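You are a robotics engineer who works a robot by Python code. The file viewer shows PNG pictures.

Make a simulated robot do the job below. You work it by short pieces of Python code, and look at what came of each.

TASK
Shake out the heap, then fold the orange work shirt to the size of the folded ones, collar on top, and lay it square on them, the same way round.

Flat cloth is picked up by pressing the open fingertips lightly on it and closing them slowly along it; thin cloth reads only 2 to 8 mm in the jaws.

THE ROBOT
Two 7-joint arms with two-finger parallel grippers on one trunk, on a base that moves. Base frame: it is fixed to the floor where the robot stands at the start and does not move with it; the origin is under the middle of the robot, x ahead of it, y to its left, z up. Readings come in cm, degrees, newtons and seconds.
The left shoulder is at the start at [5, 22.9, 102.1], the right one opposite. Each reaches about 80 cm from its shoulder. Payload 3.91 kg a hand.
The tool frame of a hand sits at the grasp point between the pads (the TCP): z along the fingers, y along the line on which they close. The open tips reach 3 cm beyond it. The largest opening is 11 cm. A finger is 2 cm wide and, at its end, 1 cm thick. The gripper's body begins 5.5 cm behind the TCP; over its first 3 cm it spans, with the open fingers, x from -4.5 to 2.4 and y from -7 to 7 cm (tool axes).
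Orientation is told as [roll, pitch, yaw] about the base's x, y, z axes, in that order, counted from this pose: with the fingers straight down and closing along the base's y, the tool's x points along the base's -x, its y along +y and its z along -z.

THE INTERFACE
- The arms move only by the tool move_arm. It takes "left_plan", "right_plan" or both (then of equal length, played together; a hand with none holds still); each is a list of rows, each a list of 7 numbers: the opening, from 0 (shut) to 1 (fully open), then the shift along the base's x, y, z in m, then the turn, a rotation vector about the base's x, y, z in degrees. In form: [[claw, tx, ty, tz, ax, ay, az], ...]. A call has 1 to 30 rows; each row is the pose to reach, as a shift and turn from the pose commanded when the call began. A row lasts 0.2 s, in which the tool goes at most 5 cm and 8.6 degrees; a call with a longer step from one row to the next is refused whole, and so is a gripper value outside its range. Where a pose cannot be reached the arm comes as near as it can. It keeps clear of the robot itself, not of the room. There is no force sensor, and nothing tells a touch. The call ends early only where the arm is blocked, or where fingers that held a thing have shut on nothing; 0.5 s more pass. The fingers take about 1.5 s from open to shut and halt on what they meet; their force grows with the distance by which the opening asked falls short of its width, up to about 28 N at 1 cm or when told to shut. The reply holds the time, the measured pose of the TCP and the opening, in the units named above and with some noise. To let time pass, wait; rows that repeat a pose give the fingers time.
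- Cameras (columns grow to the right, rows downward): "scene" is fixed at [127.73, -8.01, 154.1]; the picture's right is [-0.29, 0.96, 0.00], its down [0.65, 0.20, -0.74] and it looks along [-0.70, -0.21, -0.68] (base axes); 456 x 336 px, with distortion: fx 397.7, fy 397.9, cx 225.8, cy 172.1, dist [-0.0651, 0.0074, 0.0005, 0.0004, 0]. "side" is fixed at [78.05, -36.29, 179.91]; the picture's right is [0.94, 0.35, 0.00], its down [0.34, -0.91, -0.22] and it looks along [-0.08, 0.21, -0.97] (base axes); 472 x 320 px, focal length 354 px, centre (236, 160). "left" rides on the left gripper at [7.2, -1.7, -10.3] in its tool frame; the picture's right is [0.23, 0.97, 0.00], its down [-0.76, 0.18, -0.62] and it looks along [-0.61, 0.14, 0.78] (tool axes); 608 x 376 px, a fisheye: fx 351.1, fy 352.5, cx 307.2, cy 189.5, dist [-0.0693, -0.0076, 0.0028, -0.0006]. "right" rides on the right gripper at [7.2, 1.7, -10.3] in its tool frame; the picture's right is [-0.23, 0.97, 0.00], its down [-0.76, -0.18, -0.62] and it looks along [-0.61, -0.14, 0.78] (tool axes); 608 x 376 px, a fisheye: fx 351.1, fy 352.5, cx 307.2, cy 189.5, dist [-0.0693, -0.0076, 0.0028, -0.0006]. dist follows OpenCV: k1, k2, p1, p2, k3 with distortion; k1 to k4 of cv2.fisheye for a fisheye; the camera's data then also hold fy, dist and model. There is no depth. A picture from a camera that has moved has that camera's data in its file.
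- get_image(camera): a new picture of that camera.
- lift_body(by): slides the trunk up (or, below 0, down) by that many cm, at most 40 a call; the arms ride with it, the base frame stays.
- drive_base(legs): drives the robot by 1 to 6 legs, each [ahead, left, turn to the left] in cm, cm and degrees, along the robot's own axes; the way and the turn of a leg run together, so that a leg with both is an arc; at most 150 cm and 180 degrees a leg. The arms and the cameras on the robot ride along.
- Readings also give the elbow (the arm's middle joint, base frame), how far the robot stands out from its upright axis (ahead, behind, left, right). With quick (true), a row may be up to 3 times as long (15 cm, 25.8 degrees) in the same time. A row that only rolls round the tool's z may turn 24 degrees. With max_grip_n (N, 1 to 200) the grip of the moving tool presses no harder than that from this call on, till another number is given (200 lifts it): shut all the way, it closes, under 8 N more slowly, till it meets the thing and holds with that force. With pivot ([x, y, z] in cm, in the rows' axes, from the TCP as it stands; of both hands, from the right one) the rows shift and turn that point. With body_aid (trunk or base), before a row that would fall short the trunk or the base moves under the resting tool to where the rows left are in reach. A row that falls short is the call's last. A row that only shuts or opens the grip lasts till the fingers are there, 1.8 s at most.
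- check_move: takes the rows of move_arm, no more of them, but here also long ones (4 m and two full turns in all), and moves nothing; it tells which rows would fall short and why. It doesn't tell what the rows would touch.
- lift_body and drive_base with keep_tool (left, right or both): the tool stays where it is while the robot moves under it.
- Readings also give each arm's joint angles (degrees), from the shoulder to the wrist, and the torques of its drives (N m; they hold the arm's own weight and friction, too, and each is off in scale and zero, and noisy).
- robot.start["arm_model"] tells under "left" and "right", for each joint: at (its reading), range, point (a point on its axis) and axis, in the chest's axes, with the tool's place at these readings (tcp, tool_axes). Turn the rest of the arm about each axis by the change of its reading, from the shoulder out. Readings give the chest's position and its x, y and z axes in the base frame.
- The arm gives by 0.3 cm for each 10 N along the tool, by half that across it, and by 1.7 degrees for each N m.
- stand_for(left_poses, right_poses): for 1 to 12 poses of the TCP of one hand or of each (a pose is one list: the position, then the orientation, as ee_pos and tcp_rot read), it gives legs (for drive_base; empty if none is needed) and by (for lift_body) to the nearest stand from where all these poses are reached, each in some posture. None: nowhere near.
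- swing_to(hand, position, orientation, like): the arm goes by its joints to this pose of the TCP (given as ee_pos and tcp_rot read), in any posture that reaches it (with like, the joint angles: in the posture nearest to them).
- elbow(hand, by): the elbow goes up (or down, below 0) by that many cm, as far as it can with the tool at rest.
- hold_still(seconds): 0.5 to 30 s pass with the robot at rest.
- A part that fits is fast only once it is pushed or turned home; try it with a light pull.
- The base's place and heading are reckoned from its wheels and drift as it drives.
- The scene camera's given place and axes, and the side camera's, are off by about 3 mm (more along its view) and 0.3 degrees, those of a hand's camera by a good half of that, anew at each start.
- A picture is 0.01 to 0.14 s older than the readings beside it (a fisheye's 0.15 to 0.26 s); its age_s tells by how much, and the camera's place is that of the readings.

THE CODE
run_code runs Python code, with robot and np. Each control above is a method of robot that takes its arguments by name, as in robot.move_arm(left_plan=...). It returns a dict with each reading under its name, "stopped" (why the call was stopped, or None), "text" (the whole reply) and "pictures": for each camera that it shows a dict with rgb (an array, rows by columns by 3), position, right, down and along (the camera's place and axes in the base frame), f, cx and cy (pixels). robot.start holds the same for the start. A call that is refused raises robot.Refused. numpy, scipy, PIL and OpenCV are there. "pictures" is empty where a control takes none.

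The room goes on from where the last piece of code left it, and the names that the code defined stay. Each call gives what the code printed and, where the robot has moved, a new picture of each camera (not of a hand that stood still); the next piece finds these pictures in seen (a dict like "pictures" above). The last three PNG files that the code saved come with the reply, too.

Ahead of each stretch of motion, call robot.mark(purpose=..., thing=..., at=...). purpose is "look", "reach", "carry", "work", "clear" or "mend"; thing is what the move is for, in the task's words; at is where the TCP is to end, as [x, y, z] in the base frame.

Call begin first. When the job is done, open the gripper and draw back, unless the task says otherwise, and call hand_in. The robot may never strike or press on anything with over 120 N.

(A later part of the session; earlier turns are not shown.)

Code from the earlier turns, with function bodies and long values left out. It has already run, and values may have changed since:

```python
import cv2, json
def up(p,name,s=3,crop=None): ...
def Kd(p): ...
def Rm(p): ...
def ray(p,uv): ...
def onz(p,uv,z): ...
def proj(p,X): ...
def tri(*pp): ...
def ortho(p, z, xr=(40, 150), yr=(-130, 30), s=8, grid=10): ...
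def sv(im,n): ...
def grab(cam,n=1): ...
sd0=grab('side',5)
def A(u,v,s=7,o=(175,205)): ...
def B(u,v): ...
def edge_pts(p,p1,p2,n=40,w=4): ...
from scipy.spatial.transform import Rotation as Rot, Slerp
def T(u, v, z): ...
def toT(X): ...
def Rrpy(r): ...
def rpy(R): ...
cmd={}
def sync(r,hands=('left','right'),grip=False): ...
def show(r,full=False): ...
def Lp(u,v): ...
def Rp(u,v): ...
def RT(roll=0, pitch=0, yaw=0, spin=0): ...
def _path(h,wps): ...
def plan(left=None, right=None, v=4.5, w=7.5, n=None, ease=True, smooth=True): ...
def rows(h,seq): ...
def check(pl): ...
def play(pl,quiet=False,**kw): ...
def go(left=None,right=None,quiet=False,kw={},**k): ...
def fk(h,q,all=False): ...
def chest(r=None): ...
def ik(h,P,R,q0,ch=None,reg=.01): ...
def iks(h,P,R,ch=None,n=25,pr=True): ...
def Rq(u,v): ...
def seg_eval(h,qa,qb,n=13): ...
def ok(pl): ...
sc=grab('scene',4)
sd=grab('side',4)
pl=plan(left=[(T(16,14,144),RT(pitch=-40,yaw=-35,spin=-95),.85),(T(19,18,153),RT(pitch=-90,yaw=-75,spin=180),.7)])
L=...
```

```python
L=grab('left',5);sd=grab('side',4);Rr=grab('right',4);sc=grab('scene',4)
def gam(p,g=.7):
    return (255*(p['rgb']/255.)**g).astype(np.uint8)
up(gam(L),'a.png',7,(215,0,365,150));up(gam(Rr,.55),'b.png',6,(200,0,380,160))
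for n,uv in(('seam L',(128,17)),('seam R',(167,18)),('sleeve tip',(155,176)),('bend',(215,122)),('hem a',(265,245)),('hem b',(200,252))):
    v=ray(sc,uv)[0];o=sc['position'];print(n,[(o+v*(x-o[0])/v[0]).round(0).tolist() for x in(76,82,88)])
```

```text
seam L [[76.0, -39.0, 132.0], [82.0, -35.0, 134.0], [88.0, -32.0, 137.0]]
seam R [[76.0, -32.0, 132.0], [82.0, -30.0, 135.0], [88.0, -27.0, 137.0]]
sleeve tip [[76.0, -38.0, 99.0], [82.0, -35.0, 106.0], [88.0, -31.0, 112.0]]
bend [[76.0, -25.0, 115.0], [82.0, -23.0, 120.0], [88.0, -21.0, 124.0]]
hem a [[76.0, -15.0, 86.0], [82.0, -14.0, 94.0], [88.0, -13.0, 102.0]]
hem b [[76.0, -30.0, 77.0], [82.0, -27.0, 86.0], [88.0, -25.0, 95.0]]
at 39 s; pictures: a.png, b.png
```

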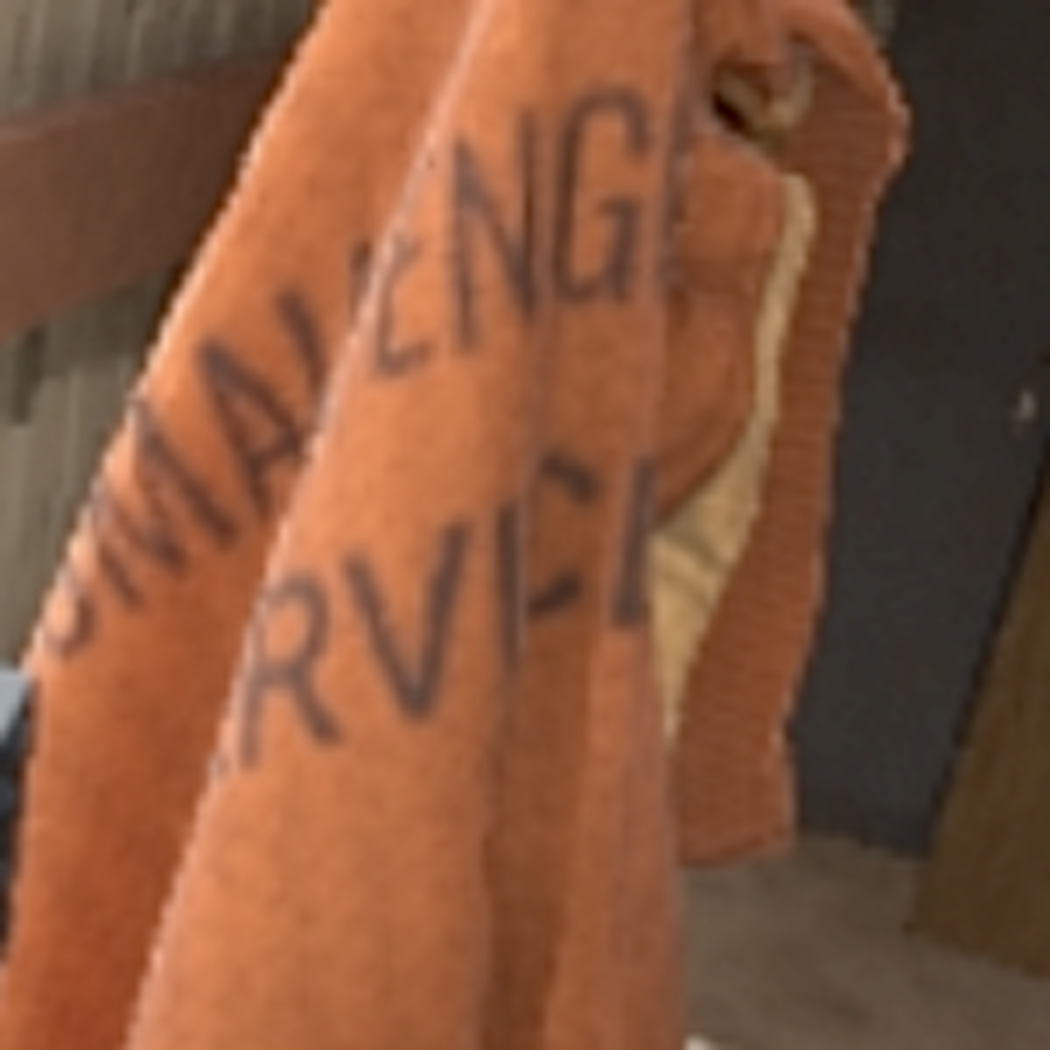

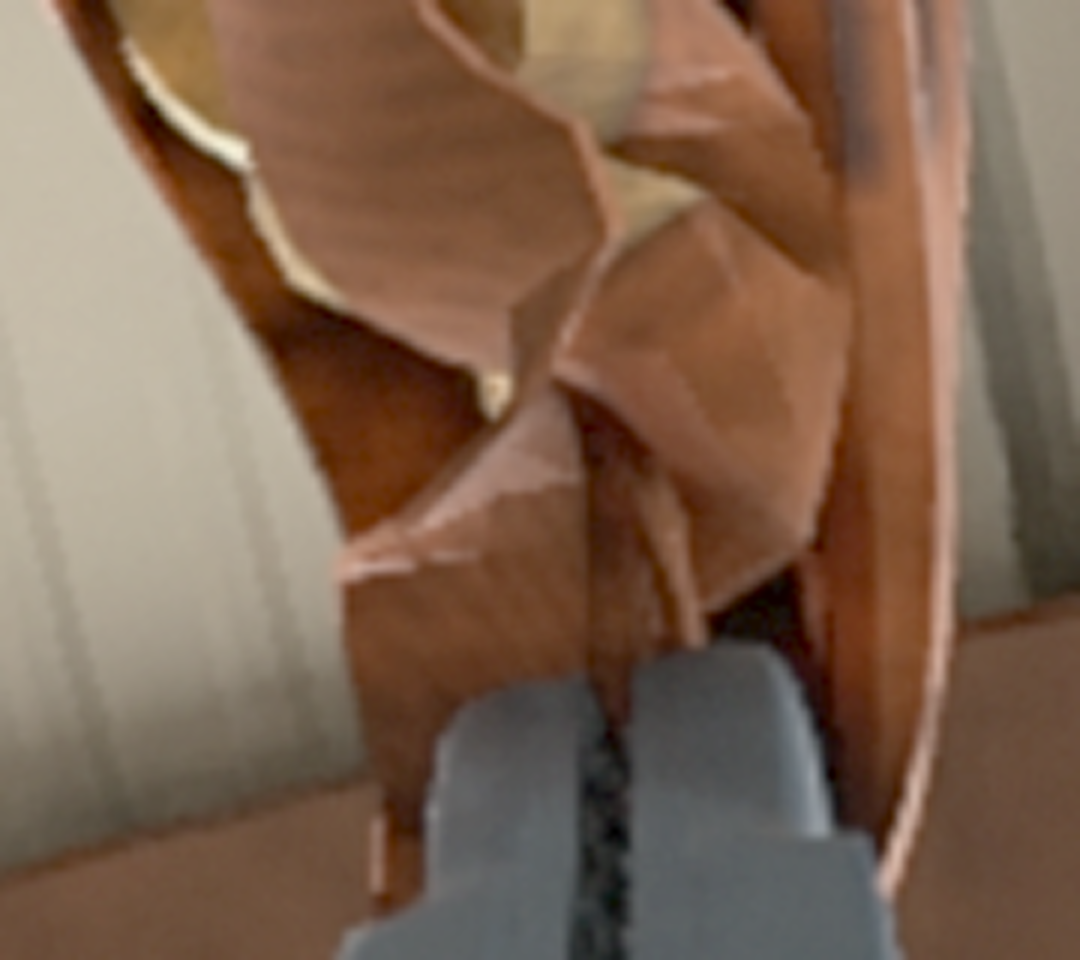

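```python
pl=plan(right=[(T(19,43,159),RT(pitch=-35,yaw=10,spin=45),0),(T(18,45,157),RT(pitch=-20,yaw=5,spin=130),0),(T(20,45,151),RT(pitch=-20,yaw=5,spin=175),0)],
        left=[(T(19,17,148),RT(pitch=-90,yaw=-77,spin=180),.7),(T(20,17,141),RT(pitch=-90,yaw=-79,spin=180),.7),(T(20,18,134),RT(pitch=-90,yaw=-80,spin=180),.7)])
robot.mark(purpose='reach',thing='shoulder of the orange work shirt',at=T(21,38,124).tolist())
if ok(pl):
    play(pl); robot.hold_still(seconds=1.5)
    L=grab('left',3); up(L,'a.png',2); sc=grab('scene',3); up(sc,'b.png',3,(70,0,340,336))
```

```text
28 rows: right hand would fall short: row 28 (row 28: joint 7 at its end (1 is at the shoulder); short by 0.2 cm and 137.0 degrees; another posture of the arm reaches the last pose; with body_aid the robot looks for a place from which the rows are in reach)
at 39 s; pictures: scene, side
```

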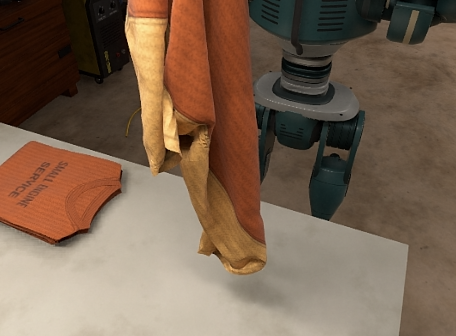

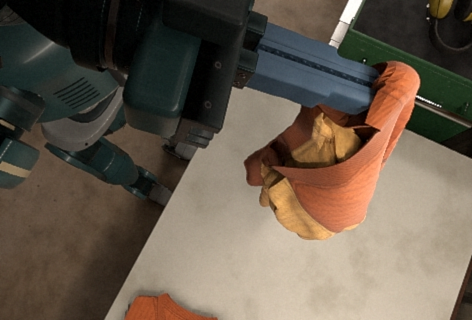

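```python
def rows(h,seq):
    p0,r0,_=cmd[h];out=[];prev=np.zeros(3)
    for p,r,g in seq:
        rv=np.degrees(Rot.from_matrix(r@r0.T).as_rotvec());n=np.linalg.norm(rv)
        if n>90:
            alt=rv*(n-360)/n
            if np.linalg.norm(alt-prev)<np.linalg.norm(rv-prev): rv=alt
        prev=rv;out.append([float(np.clip(g,0,1)),*((p-p0)/100).tolist(),*rv.tolist()])
    return out
if ok(pl):
    play(pl); robot.hold_still(seconds=1.5)
    L=grab('left',3); up(L,'a.png',2); sc=grab('scene',3); up(sc,'b.png',3,(70,0,340,336))
```

```text
28 rows: every row is in reach
t 44.7 stopped None base [32.45, -15.03, -6.3] chest [32.24, -15.02, 128.08]
  left [79.41, -3.12, 134.09] T [ 19.8  17.9 134.1] [143.3, 89.7, -122.9] w 7.7 q [103.0, 70.8, -94.7, 106.3, 0.4, 44.5, -81.4] elb [54.7, 34.28, 130.6]
  right [76.68, -30.03, 151.1] T [ 20.   45.  151.1] [2.2, 19.9, -175.6] w 0.2 q [150.2, 14.6, -110.5, 60.0, -51.0, 101.3, 32.6] elb [49.69, -46.1, 154.21]
at 47 s; pictures: scene, right, left, side, a.png, b.png
```

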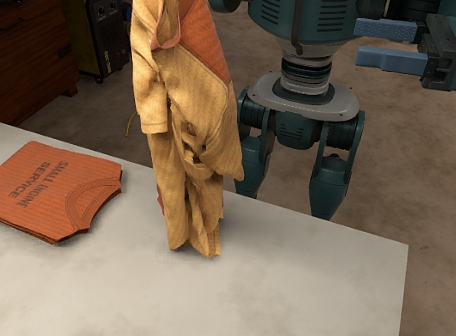

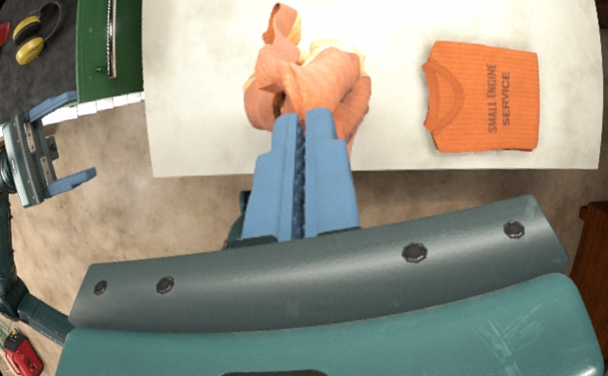

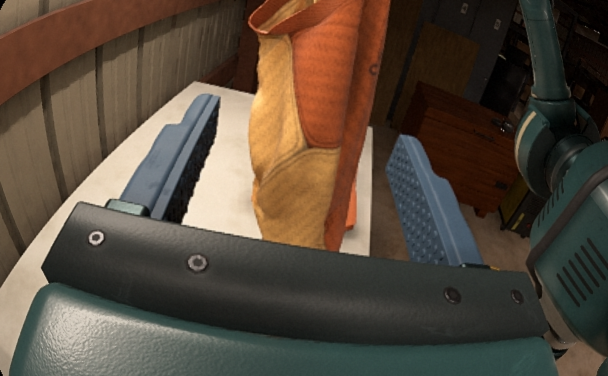

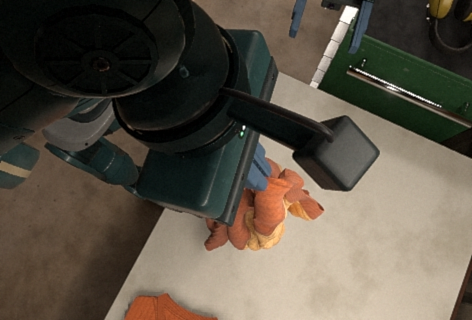

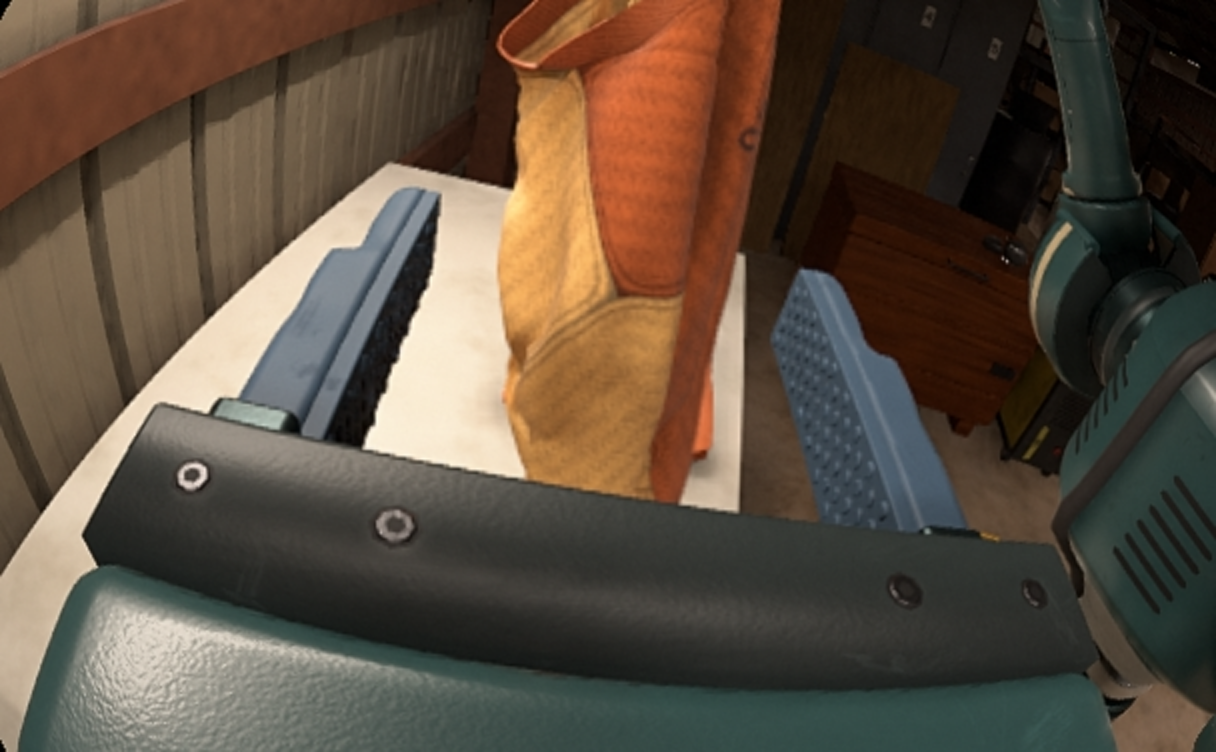

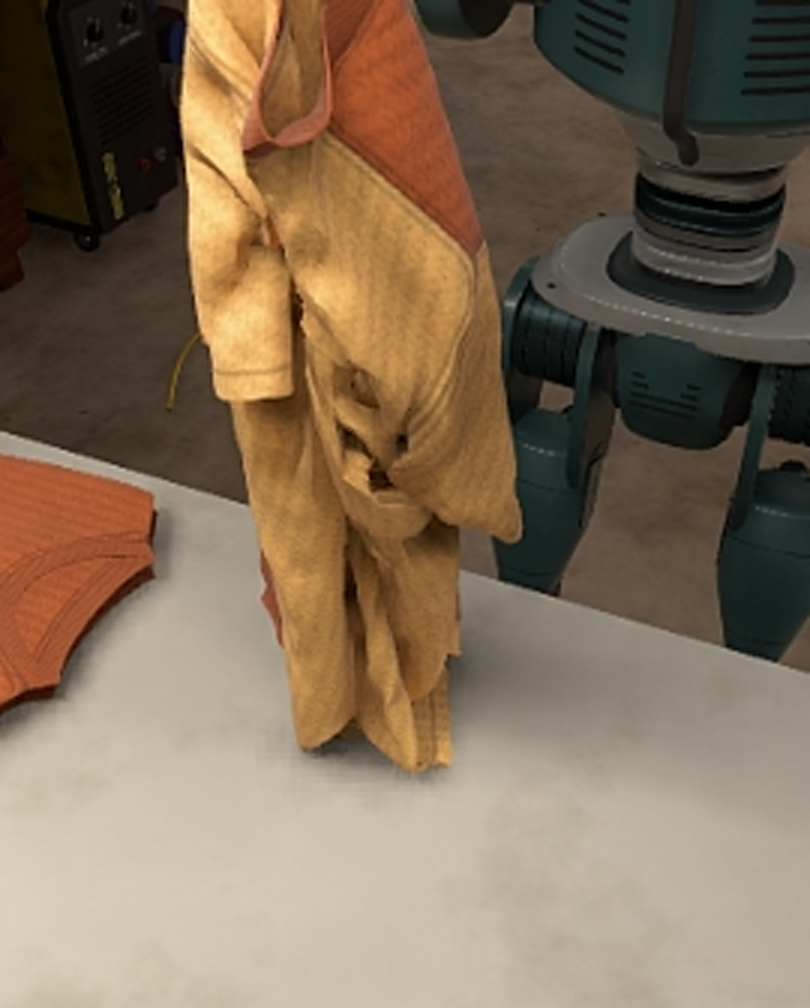

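```python
def Z(u,v,s,o=(0,0)): return A(u,v,s,o)
L=grab('left',2);sc=grab('scene',2)
X,e=tri((L,Z(617,296,2)),(sc,Z(480,256,3,(70,0))));print('junction',X,toT(X).round(1),e)
X2,e=tri((L,Z(581,70,2)),(sc,Z(329,130,3,(70,0))));print('neck',X2,toT(X2).round(1),e,np.linalg.norm(X-X2))
X3,e=tri((L,Z(522,372,2)),(sc,Z(395,465,3,(70,0))));print('back armhole',X3,toT(X3).round(1),e)
up(L,'a.png',4,(220,0,420,260))
R4=grab('right',4);sv(ortho(R4,83.2,(48,96),(-100,-48),20,5),'c.png')
```

```text
junction [ 78.11 -22.31 123.93] [ 20.6  37.2 123.9] [0.09, 0.09]
neck [ 82.8  -27.84 132.57] [ 25.9  42.2 132.6] [0.62, 0.62] 11.279476938227223
back armhole [ 82.49 -25.99 114.13] [ 25.4  40.4 114.1] [0.74, 0.74]
at 47 s; pictures: a.png, c.png
```

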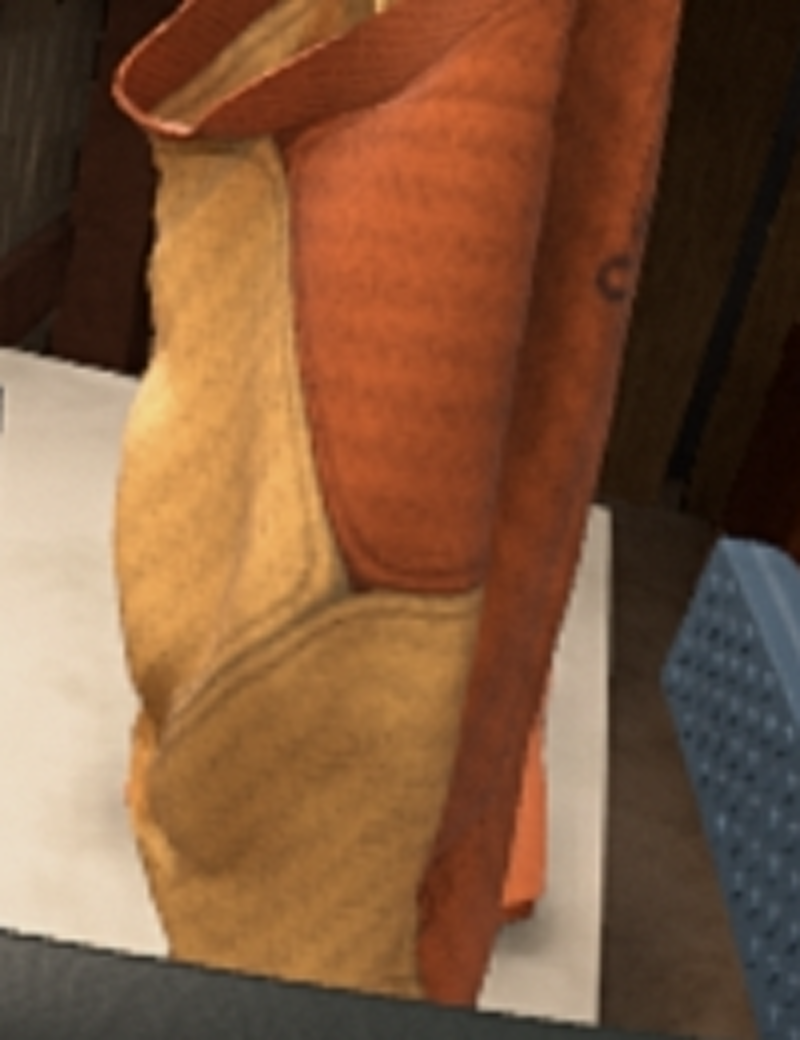

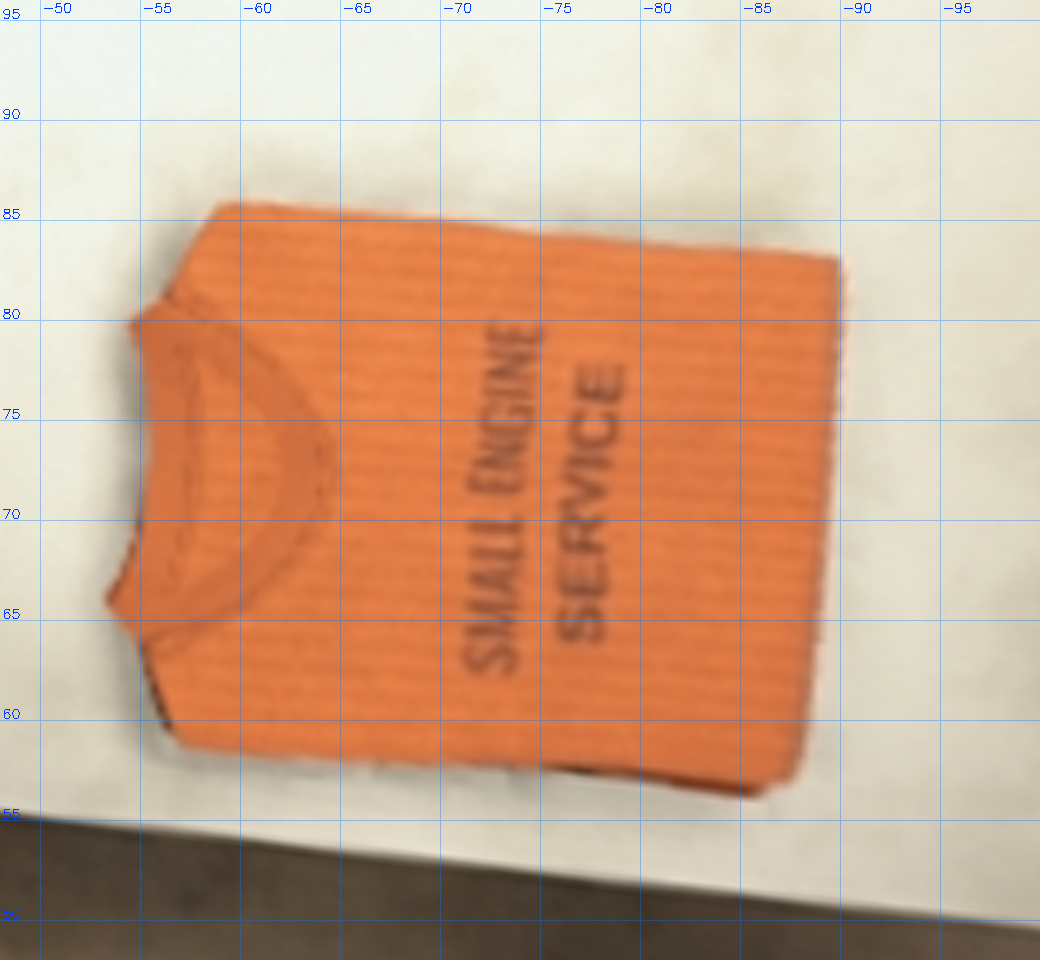

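```python
g=T(20.9,38.0,124.5);Rg=RT(pitch=-90,yaw=-87,spin=180)
pl=plan(left=[(T(20.5,29,125.5),Rg,.62),(g,Rg,.6)],v=4)
robot.mark(purpose='reach',thing='right shoulder of the orange work shirt',at=g.tolist())
if ok(pl):
    play(pl); up(grab('left',2),'a.png',2); up(grab('scene',2),'b.png',4,(110,0,340,200))
```

```text
7 rows: every row is in reach
t 49.1 stopped None base [32.45, -15.03, -6.3] chest [32.25, -15.04, 128.05]
  left [78.17, -23.17, 124.56] T [ 20.8  38.  124.6] [120.6, 89.6, -152.8] w 6.65 q [87.5, 40.6, -93.2, 102.6, 6.8, 25.1, -100.3] elb [66.52, 22.9, 126.9]
  right [76.71, -30.09, 151.11] T [ 20.1  45.1 151.1] [2.1, 19.8, -175.6] w 0.2 q [150.2, 14.6, -110.5, 60.0, -51.0, 101.3, 32.5] elb [49.71, -46.1, 154.1]
at 49 s; pictures: scene, left, side, a.png, b.png
```

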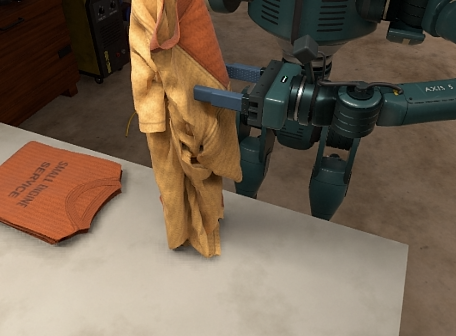

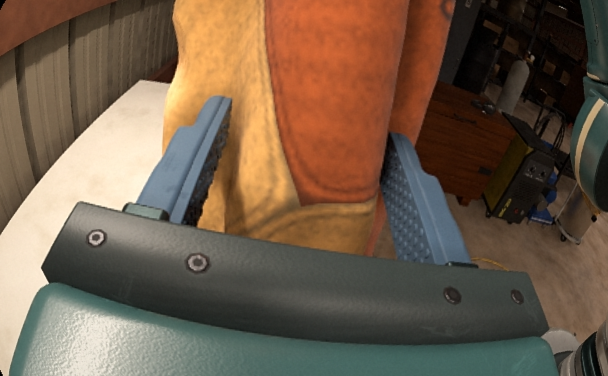

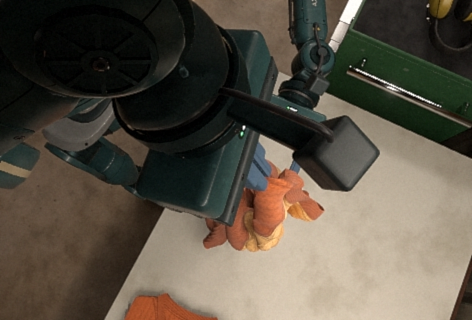

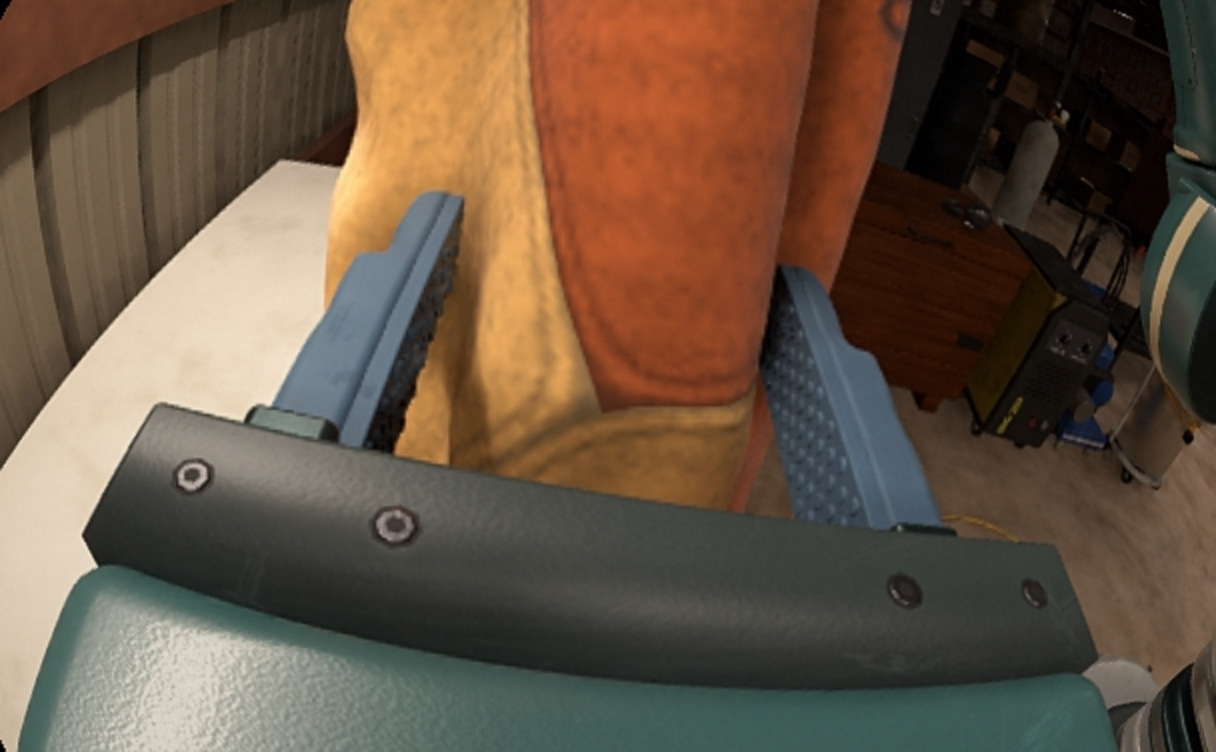

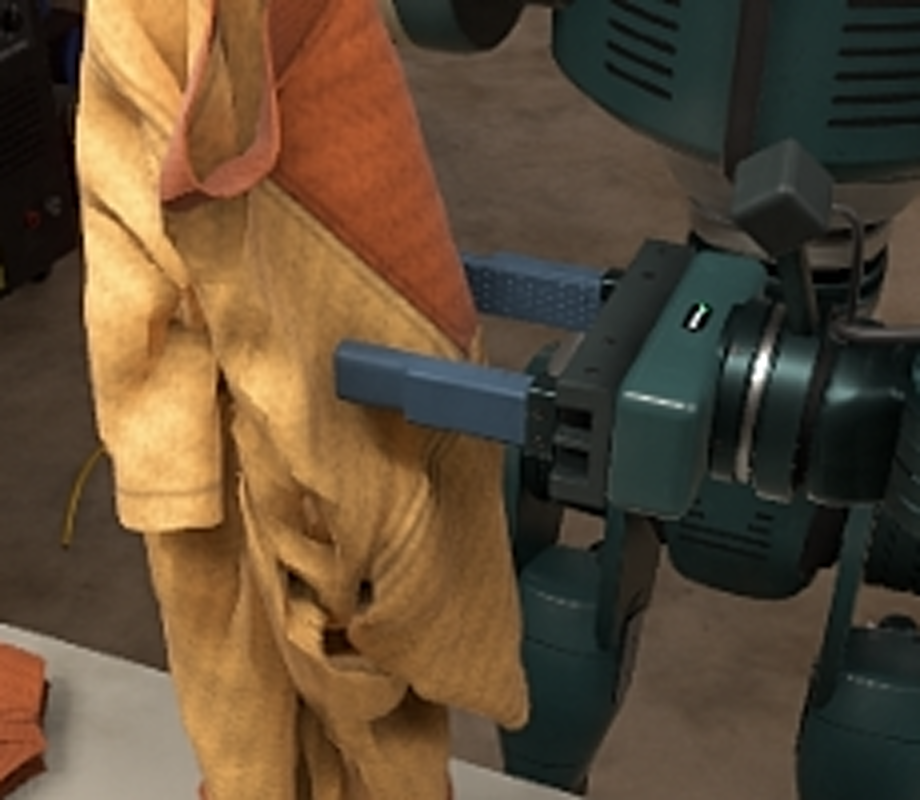

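```python
r=go(left=[(None,None,0)],n=1)
pl=plan(left=[(T(19,31,136),RT(pitch=-65,yaw=-87,spin=180),0),(T(16,29,153),RT(pitch=-30,yaw=-87,spin=180),0)],
        right=[(T(20,50,146),RT(pitch=-22,yaw=20,spin=178),0),(T(18,50,136),RT(pitch=-30,yaw=45,spin=180),0)])
robot.mark(purpose='carry',thing='orange work shirt, by its right shoulder',at=T(16,29,153).tolist())
if r['left_gripper_width']>.05 and ok(pl): play(pl)
```

```text
t 51.2 stopped None base [32.45, -15.03, -6.3] chest [32.25, -15.04, 128.05]
  left [78.16, -23.18, 124.58] T [ 20.8  38.  124.6] [117.0, 89.6, -156.3] w 0.28 q [87.5, 40.5, -93.2, 102.7, 6.8, 25.1, -100.2] elb [66.52, 22.9, 126.9]
  right [76.71, -30.09, 151.1] T [ 20.1  45.1 151.1] [2.1, 19.8, -175.6] w 0.2 q [150.1, 14.6, -110.5, 60.0, -51.0, 101.3, 32.5] elb [49.71, -46.1, 154.1]
9 rows: every row is in reach
t 53.7 stopped None base [32.45, -15.03, -6.3] chest [32.26, -15.04, 128.1]
  left [74.17, -13.91, 152.92] T [ 15.8  29.2 152.9] [0.5, 29.7, 87.2] w 0.28 q [151.1, 17.6, -116.3, 57.7, -16.6, 96.4, -40.7] elb [55.79, 13.11, 154.0]
  right [74.12, -34.68, 136.35] T [ 18.   49.9 136.4] [-0.5, 30.7, -141.4] w 0.2 q [140.8, 48.5, -107.1, 104.9, -57.8, 72.7, 10.7] elb [46.51, -61.82, 144.79]
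at 54 s; pictures: scene, right, left, side
```

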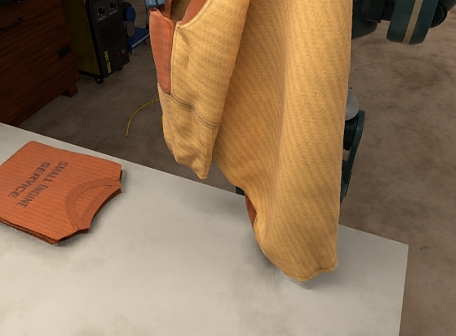

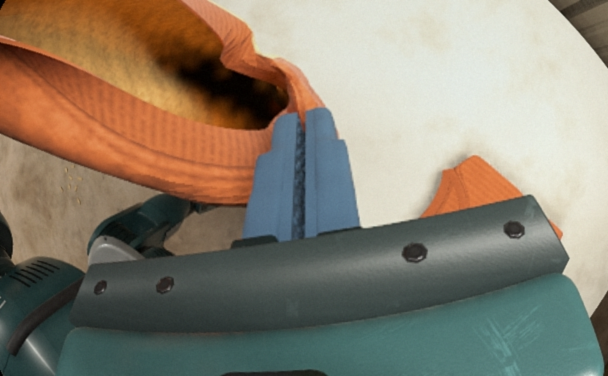

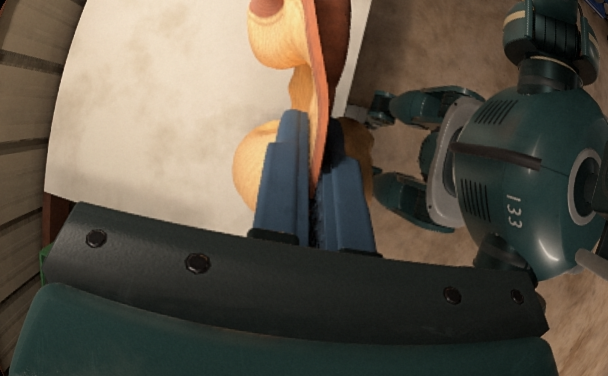

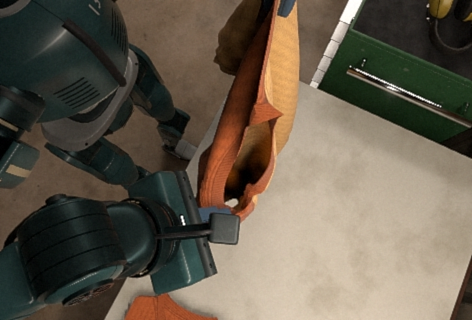

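```python
robot.mark(purpose='reach',thing='left shoulder of the orange work shirt',at=T(18,36,113).tolist())
go(right=[(None,None,.4)],n=1,quiet=True)
pl=plan(right=[(T(18,56,135),RT(pitch=-50,yaw=60,spin=180),.6),(T(19,55,123),RT(pitch=-85,yaw=82,spin=180),.62)])
if ok(pl):
    play(pl); robot.hold_still(seconds=1.0)
    Rr=grab('right',3); up(Rr,'a.png',2); sc=grab('scene',3); up(sc,'b.png',3,(70,0,400,336))
```

```text
10 rows: every row is in reach
t 57.8 stopped None base [32.45, -15.03, -6.3] chest [32.24, -15.04, 128.07]
  left [74.23, -13.71, 153.06] T [ 15.8  29.  153.1] [0.3, 30.2, 87.1] w 0.28 q [151.2, 17.9, -116.4, 57.5, -16.6, 96.4, -40.9] elb [55.8, 13.19, 154.0]
  right [74.59, -39.9, 123.12] T [ 19.   55.  123.1] [1.0, 85.2, -103.3] w 6.9 q [92.9, 73.8, -99.6, 104.3, -1.6, 51.4, -94.9] elb [41.91, -68.61, 128.31]
at 59 s; pictures: scene, right, side, a.png, b.png
```

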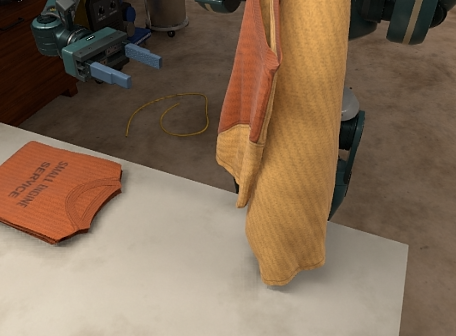

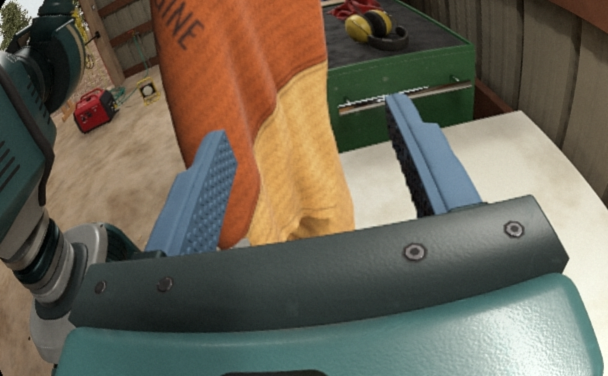

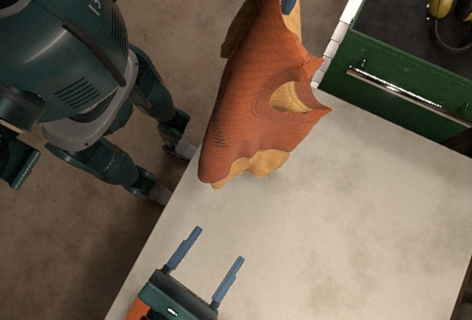

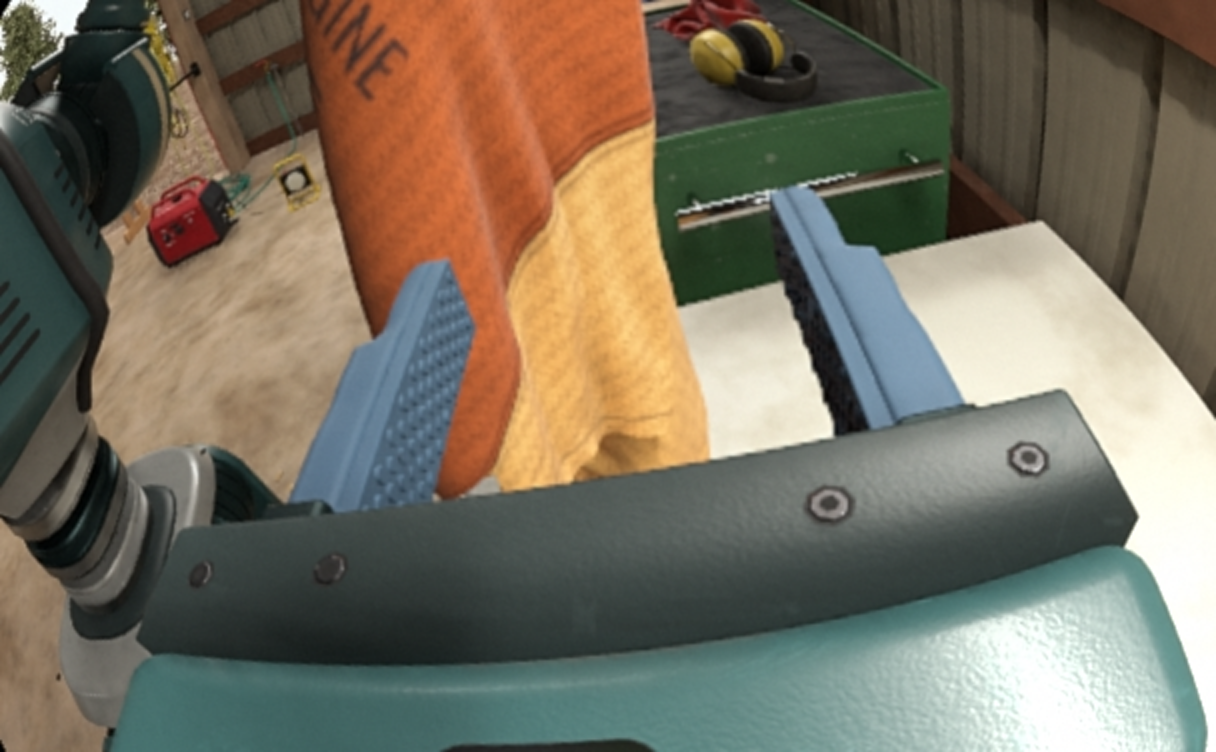

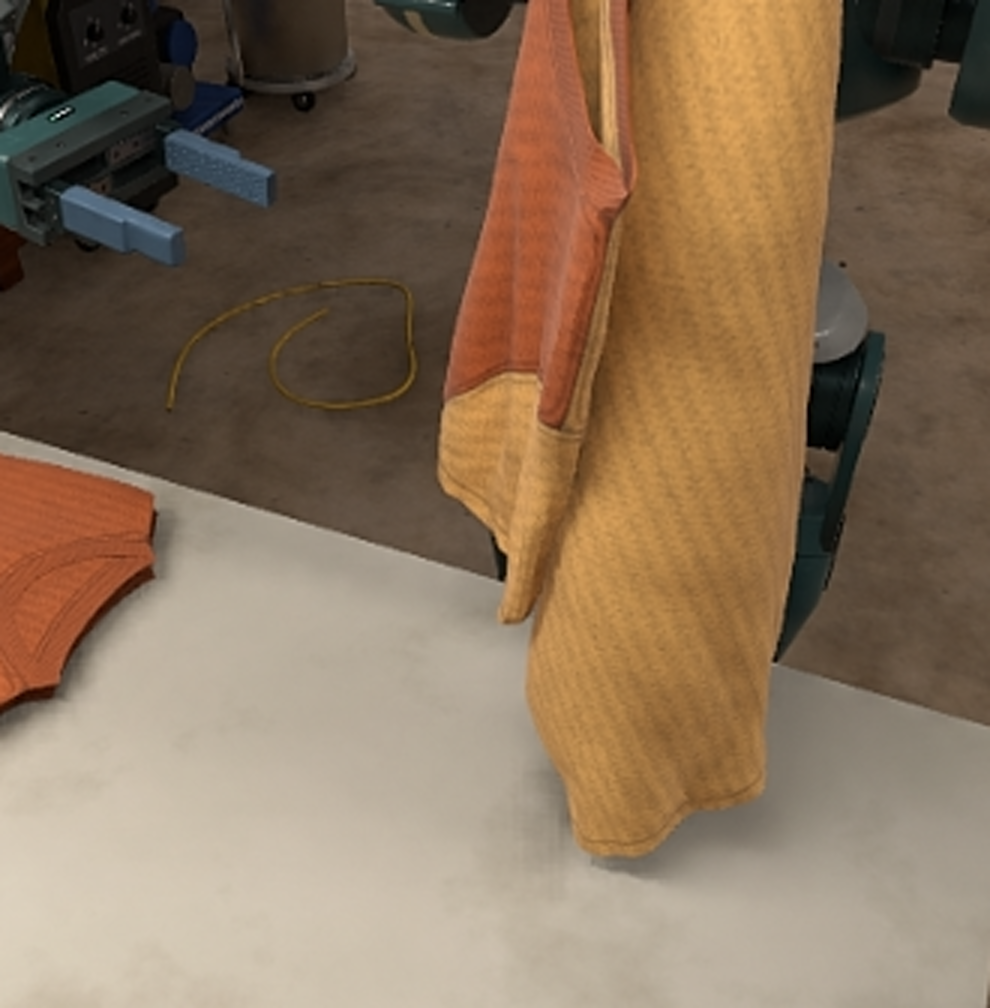

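```python
X,e=tri((Rr,Z(654,122,2)),(sc,Z(558,430,3,(70,0))));print('junction',X,toT(X).round(1),e)
pl=plan(left=[(T(16,29,153),RT(pitch=-22,yaw=-75,spin=255),0)],right=[(T(21,54,120),RT(pitch=-90,yaw=88,spin=180),.62)])
if ok(pl):
    play(pl); robot.hold_still(seconds=1.5)
    Rr=grab('right',3); up(Rr,'a.png',2); sc=grab('scene',3); up(sc,'b.png',3,(70,0,400,336))
```

```text
junction [ 81.75 -17.09 117.27] [ 23.7  31.6 117.3] [0.16, 0.16]
10 rows: every row is in reach
t 61.4 stopped None base [32.45, -15.03, -6.3] chest [32.25, -15.03, 128.16]
  left [74.25, -13.72, 153.09] T [ 15.9  29.  153.1] [-20.9, 5.9, 23.2] w 0.28 q [147.2, 15.9, -104.1, 55.1, -32.8, 103.2, -98.9] elb [57.29, 11.9, 153.41]
  right [76.74, -39.15, 120.17] T [ 21.1  54.1 120.2] [-13.2, 89.7, -111.4] w 6.9 q [85.4, 65.5, -98.1, 93.6, 4.0, 60.3, -103.9] elb [46.1, -67.2, 126.71]
at 64 s; pictures: scene, right, left, side, a.png, b.png
```

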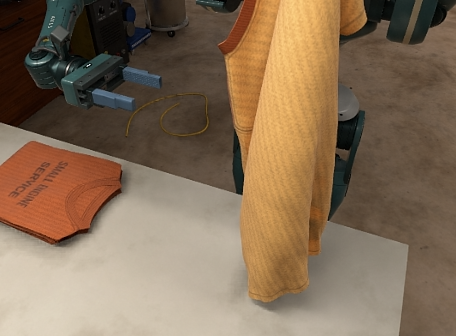

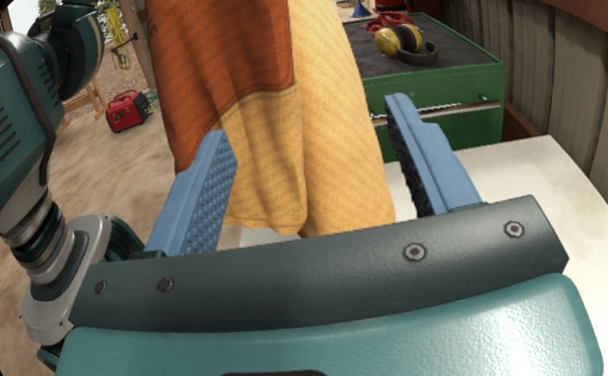

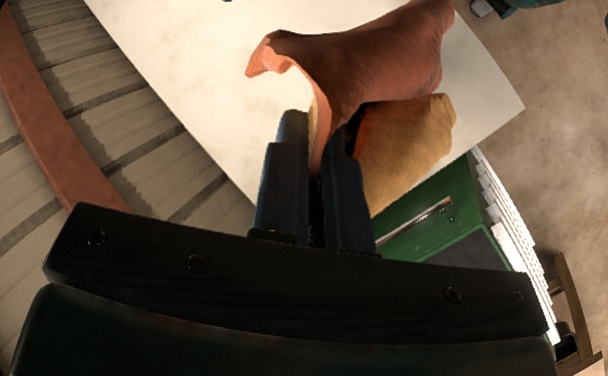

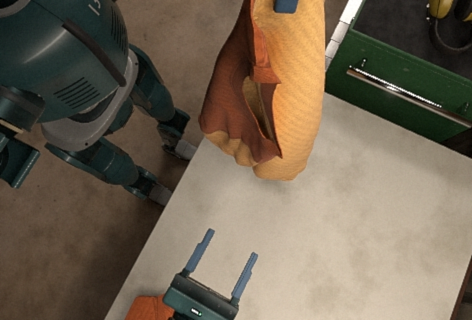

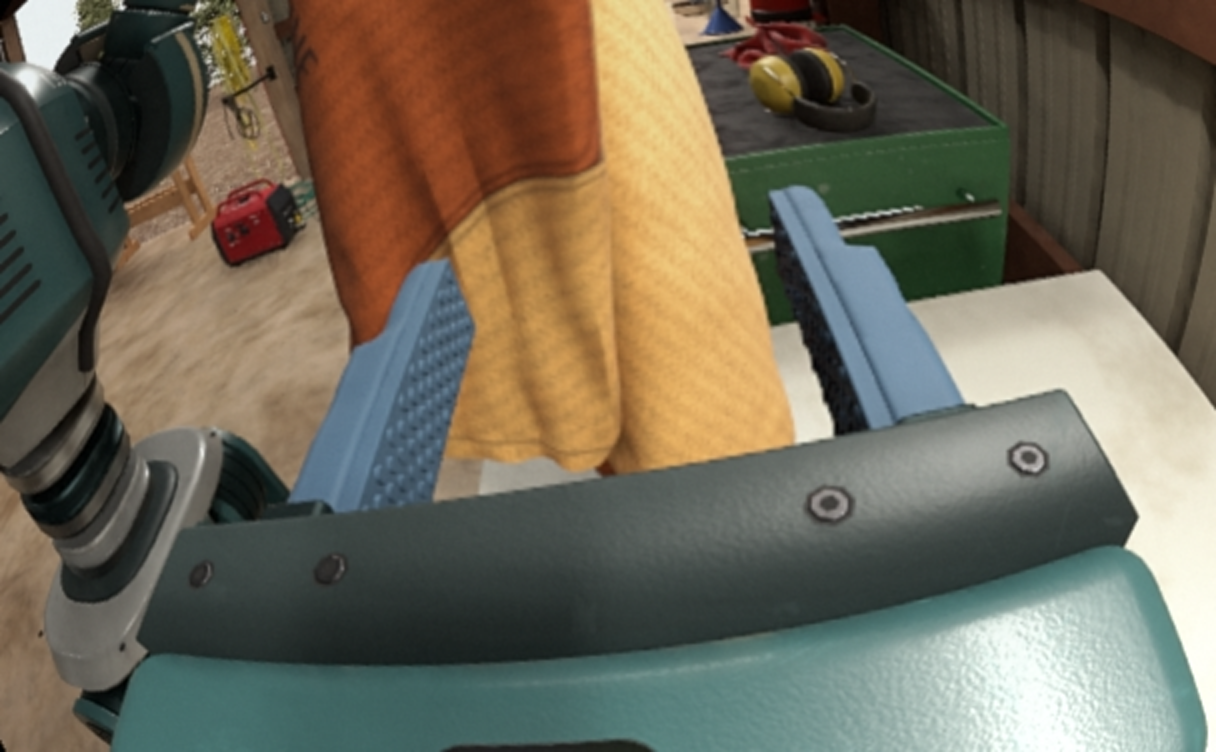

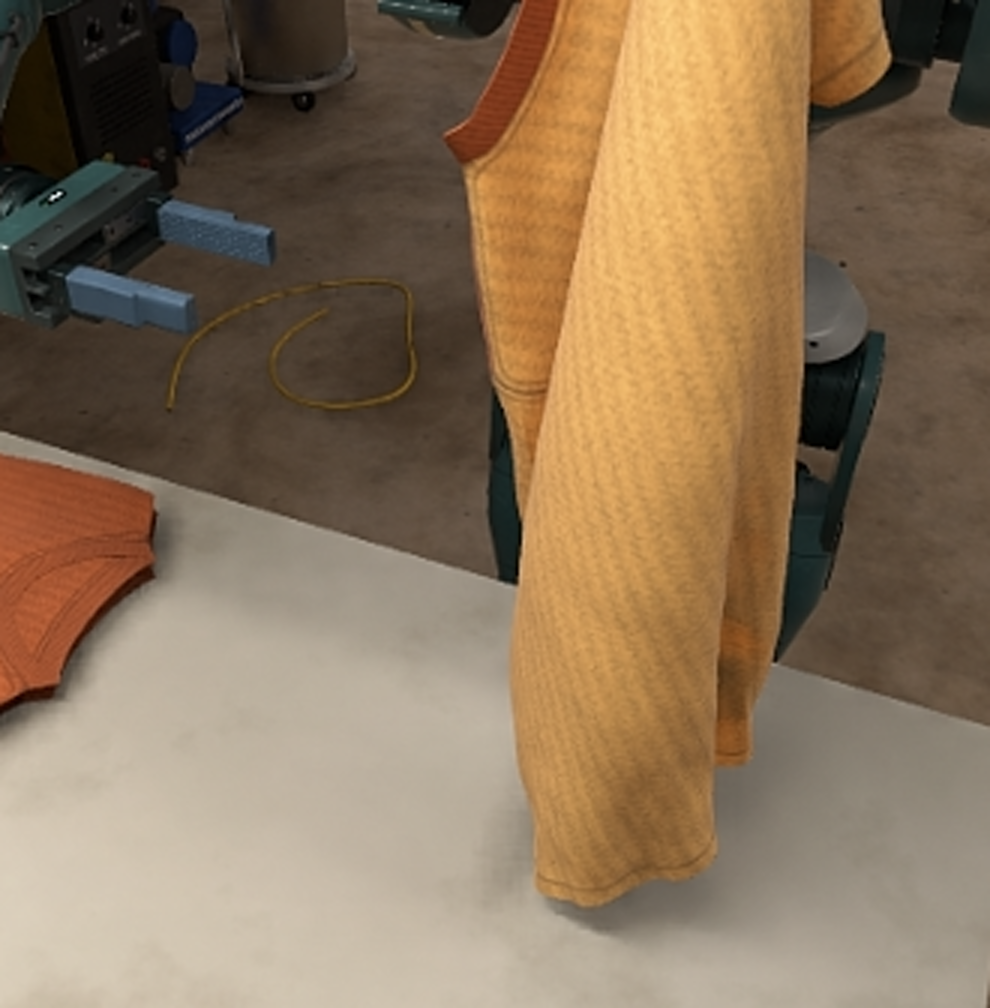

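```python
Rr=grab('right',3);sc=grab('scene',3);sd=grab('side',4)
X,e=tri((Rr,Z(603,163,2)),(sc,Z(497,385,3,(70,0))));print('junction',X,toT(X).round(1),e,proj(sd,X))
im=cv2.resize(sd['rgb'][60:220,180:340],None,fx=6,fy=6,interpolation=cv2.INTER_CUBIC)
for uv,col in(((603,163),(255,0,0)),((540,176),(0,255,0)),((485,200),(0,0,255)),((725,170),(255,255,255))):
    v=ray(Rr,Z(*uv,2))[0]
    for d in np.arange(24,44,2.):
        Xp=Rr['position']+v*d;q=(proj(sd,Xp)[0]-(180,60)+.5)*6
        cv2.circle(im,tuple(int(a) for a in q),3,col,-1);cv2.putText(im,'%.0f,%.0f'%tuple(toT(Xp)[:2]),(int(q[0])+4,int(q[1])),0,.35,col,1)
sv(im,'a.png')
```

```text
junction [ 78.21 -21.19 116.81] [ 20.6  36.  116.8] [0.28, 0.28] [[265.67720945 161.74896212]]
at 64 s; pictures: a.png
```

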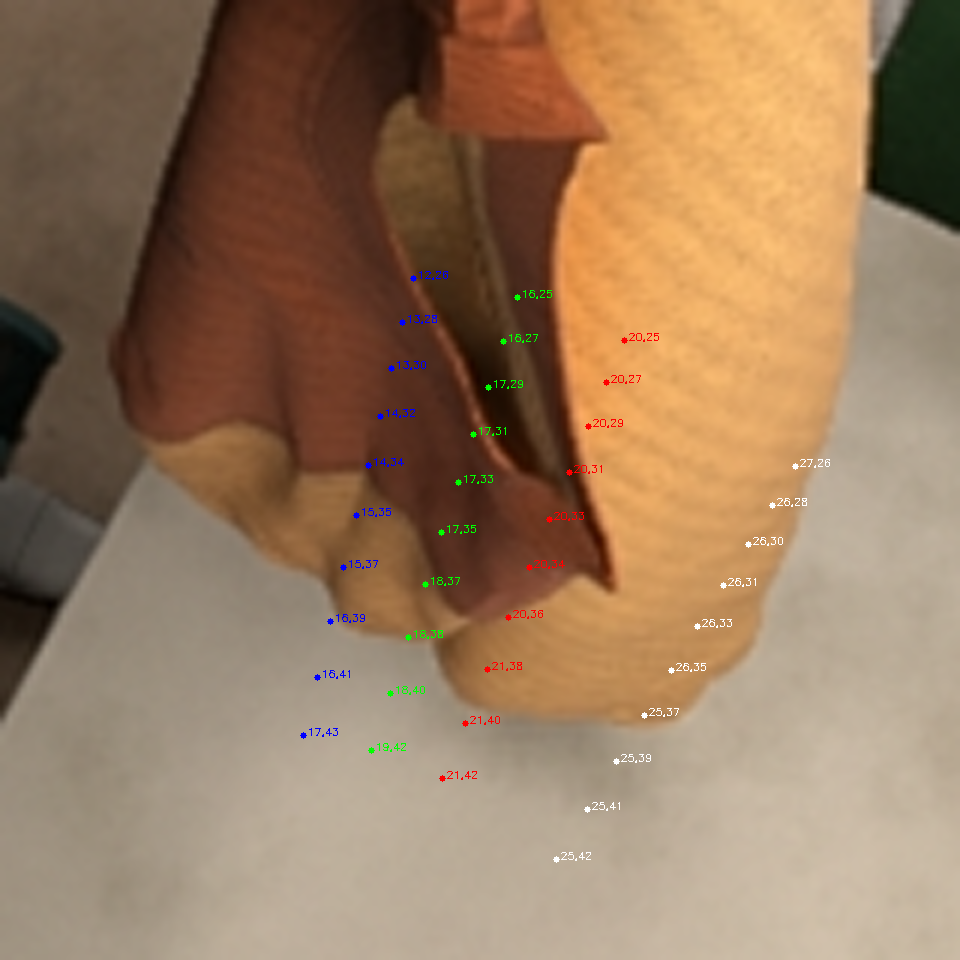

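```python
pl=plan(left=[(T(16,29,153),RT(pitch=-22,yaw=-60,spin=325),0)],right=[(T(21,49,119),RT(pitch=-90,yaw=108,spin=180),.55)])
if ok(pl):
    play(pl); robot.hold_still(seconds=1.5)
    Rr=grab('right',3); up(Rr,'a.png',2); sc=grab('scene',3); up(sc,'b.png',4,(130,0,380,220));sd=grab('side',3); up(sd,'c.png',5,(170,60,350,260))
```

```text
9 rows: every row is in reach
t 66.3 stopped None base [32.45, -15.03, -6.3] chest [32.24, -15.03, 128.14]
  left [74.21, -13.68, 153.07] T [ 15.8  29.  153.1] [-12.7, -17.5, -28.9] w 0.28 q [145.2, 17.6, -96.0, 59.4, -43.3, 102.6, -150.5] elb [57.9, 12.71, 152.8]
  right [77.25, -34.16, 119.12] T [ 21.   49.  119.1] [-150.9, 89.8, 130.7] w 6.0 q [85.6, 49.3, -99.9, 79.5, 2.6, 78.0, -103.8] elb [53.7, -62.8, 126.1]
at 70 s; pictures: scene, right, left, side, a.png, b.png, c.png
```

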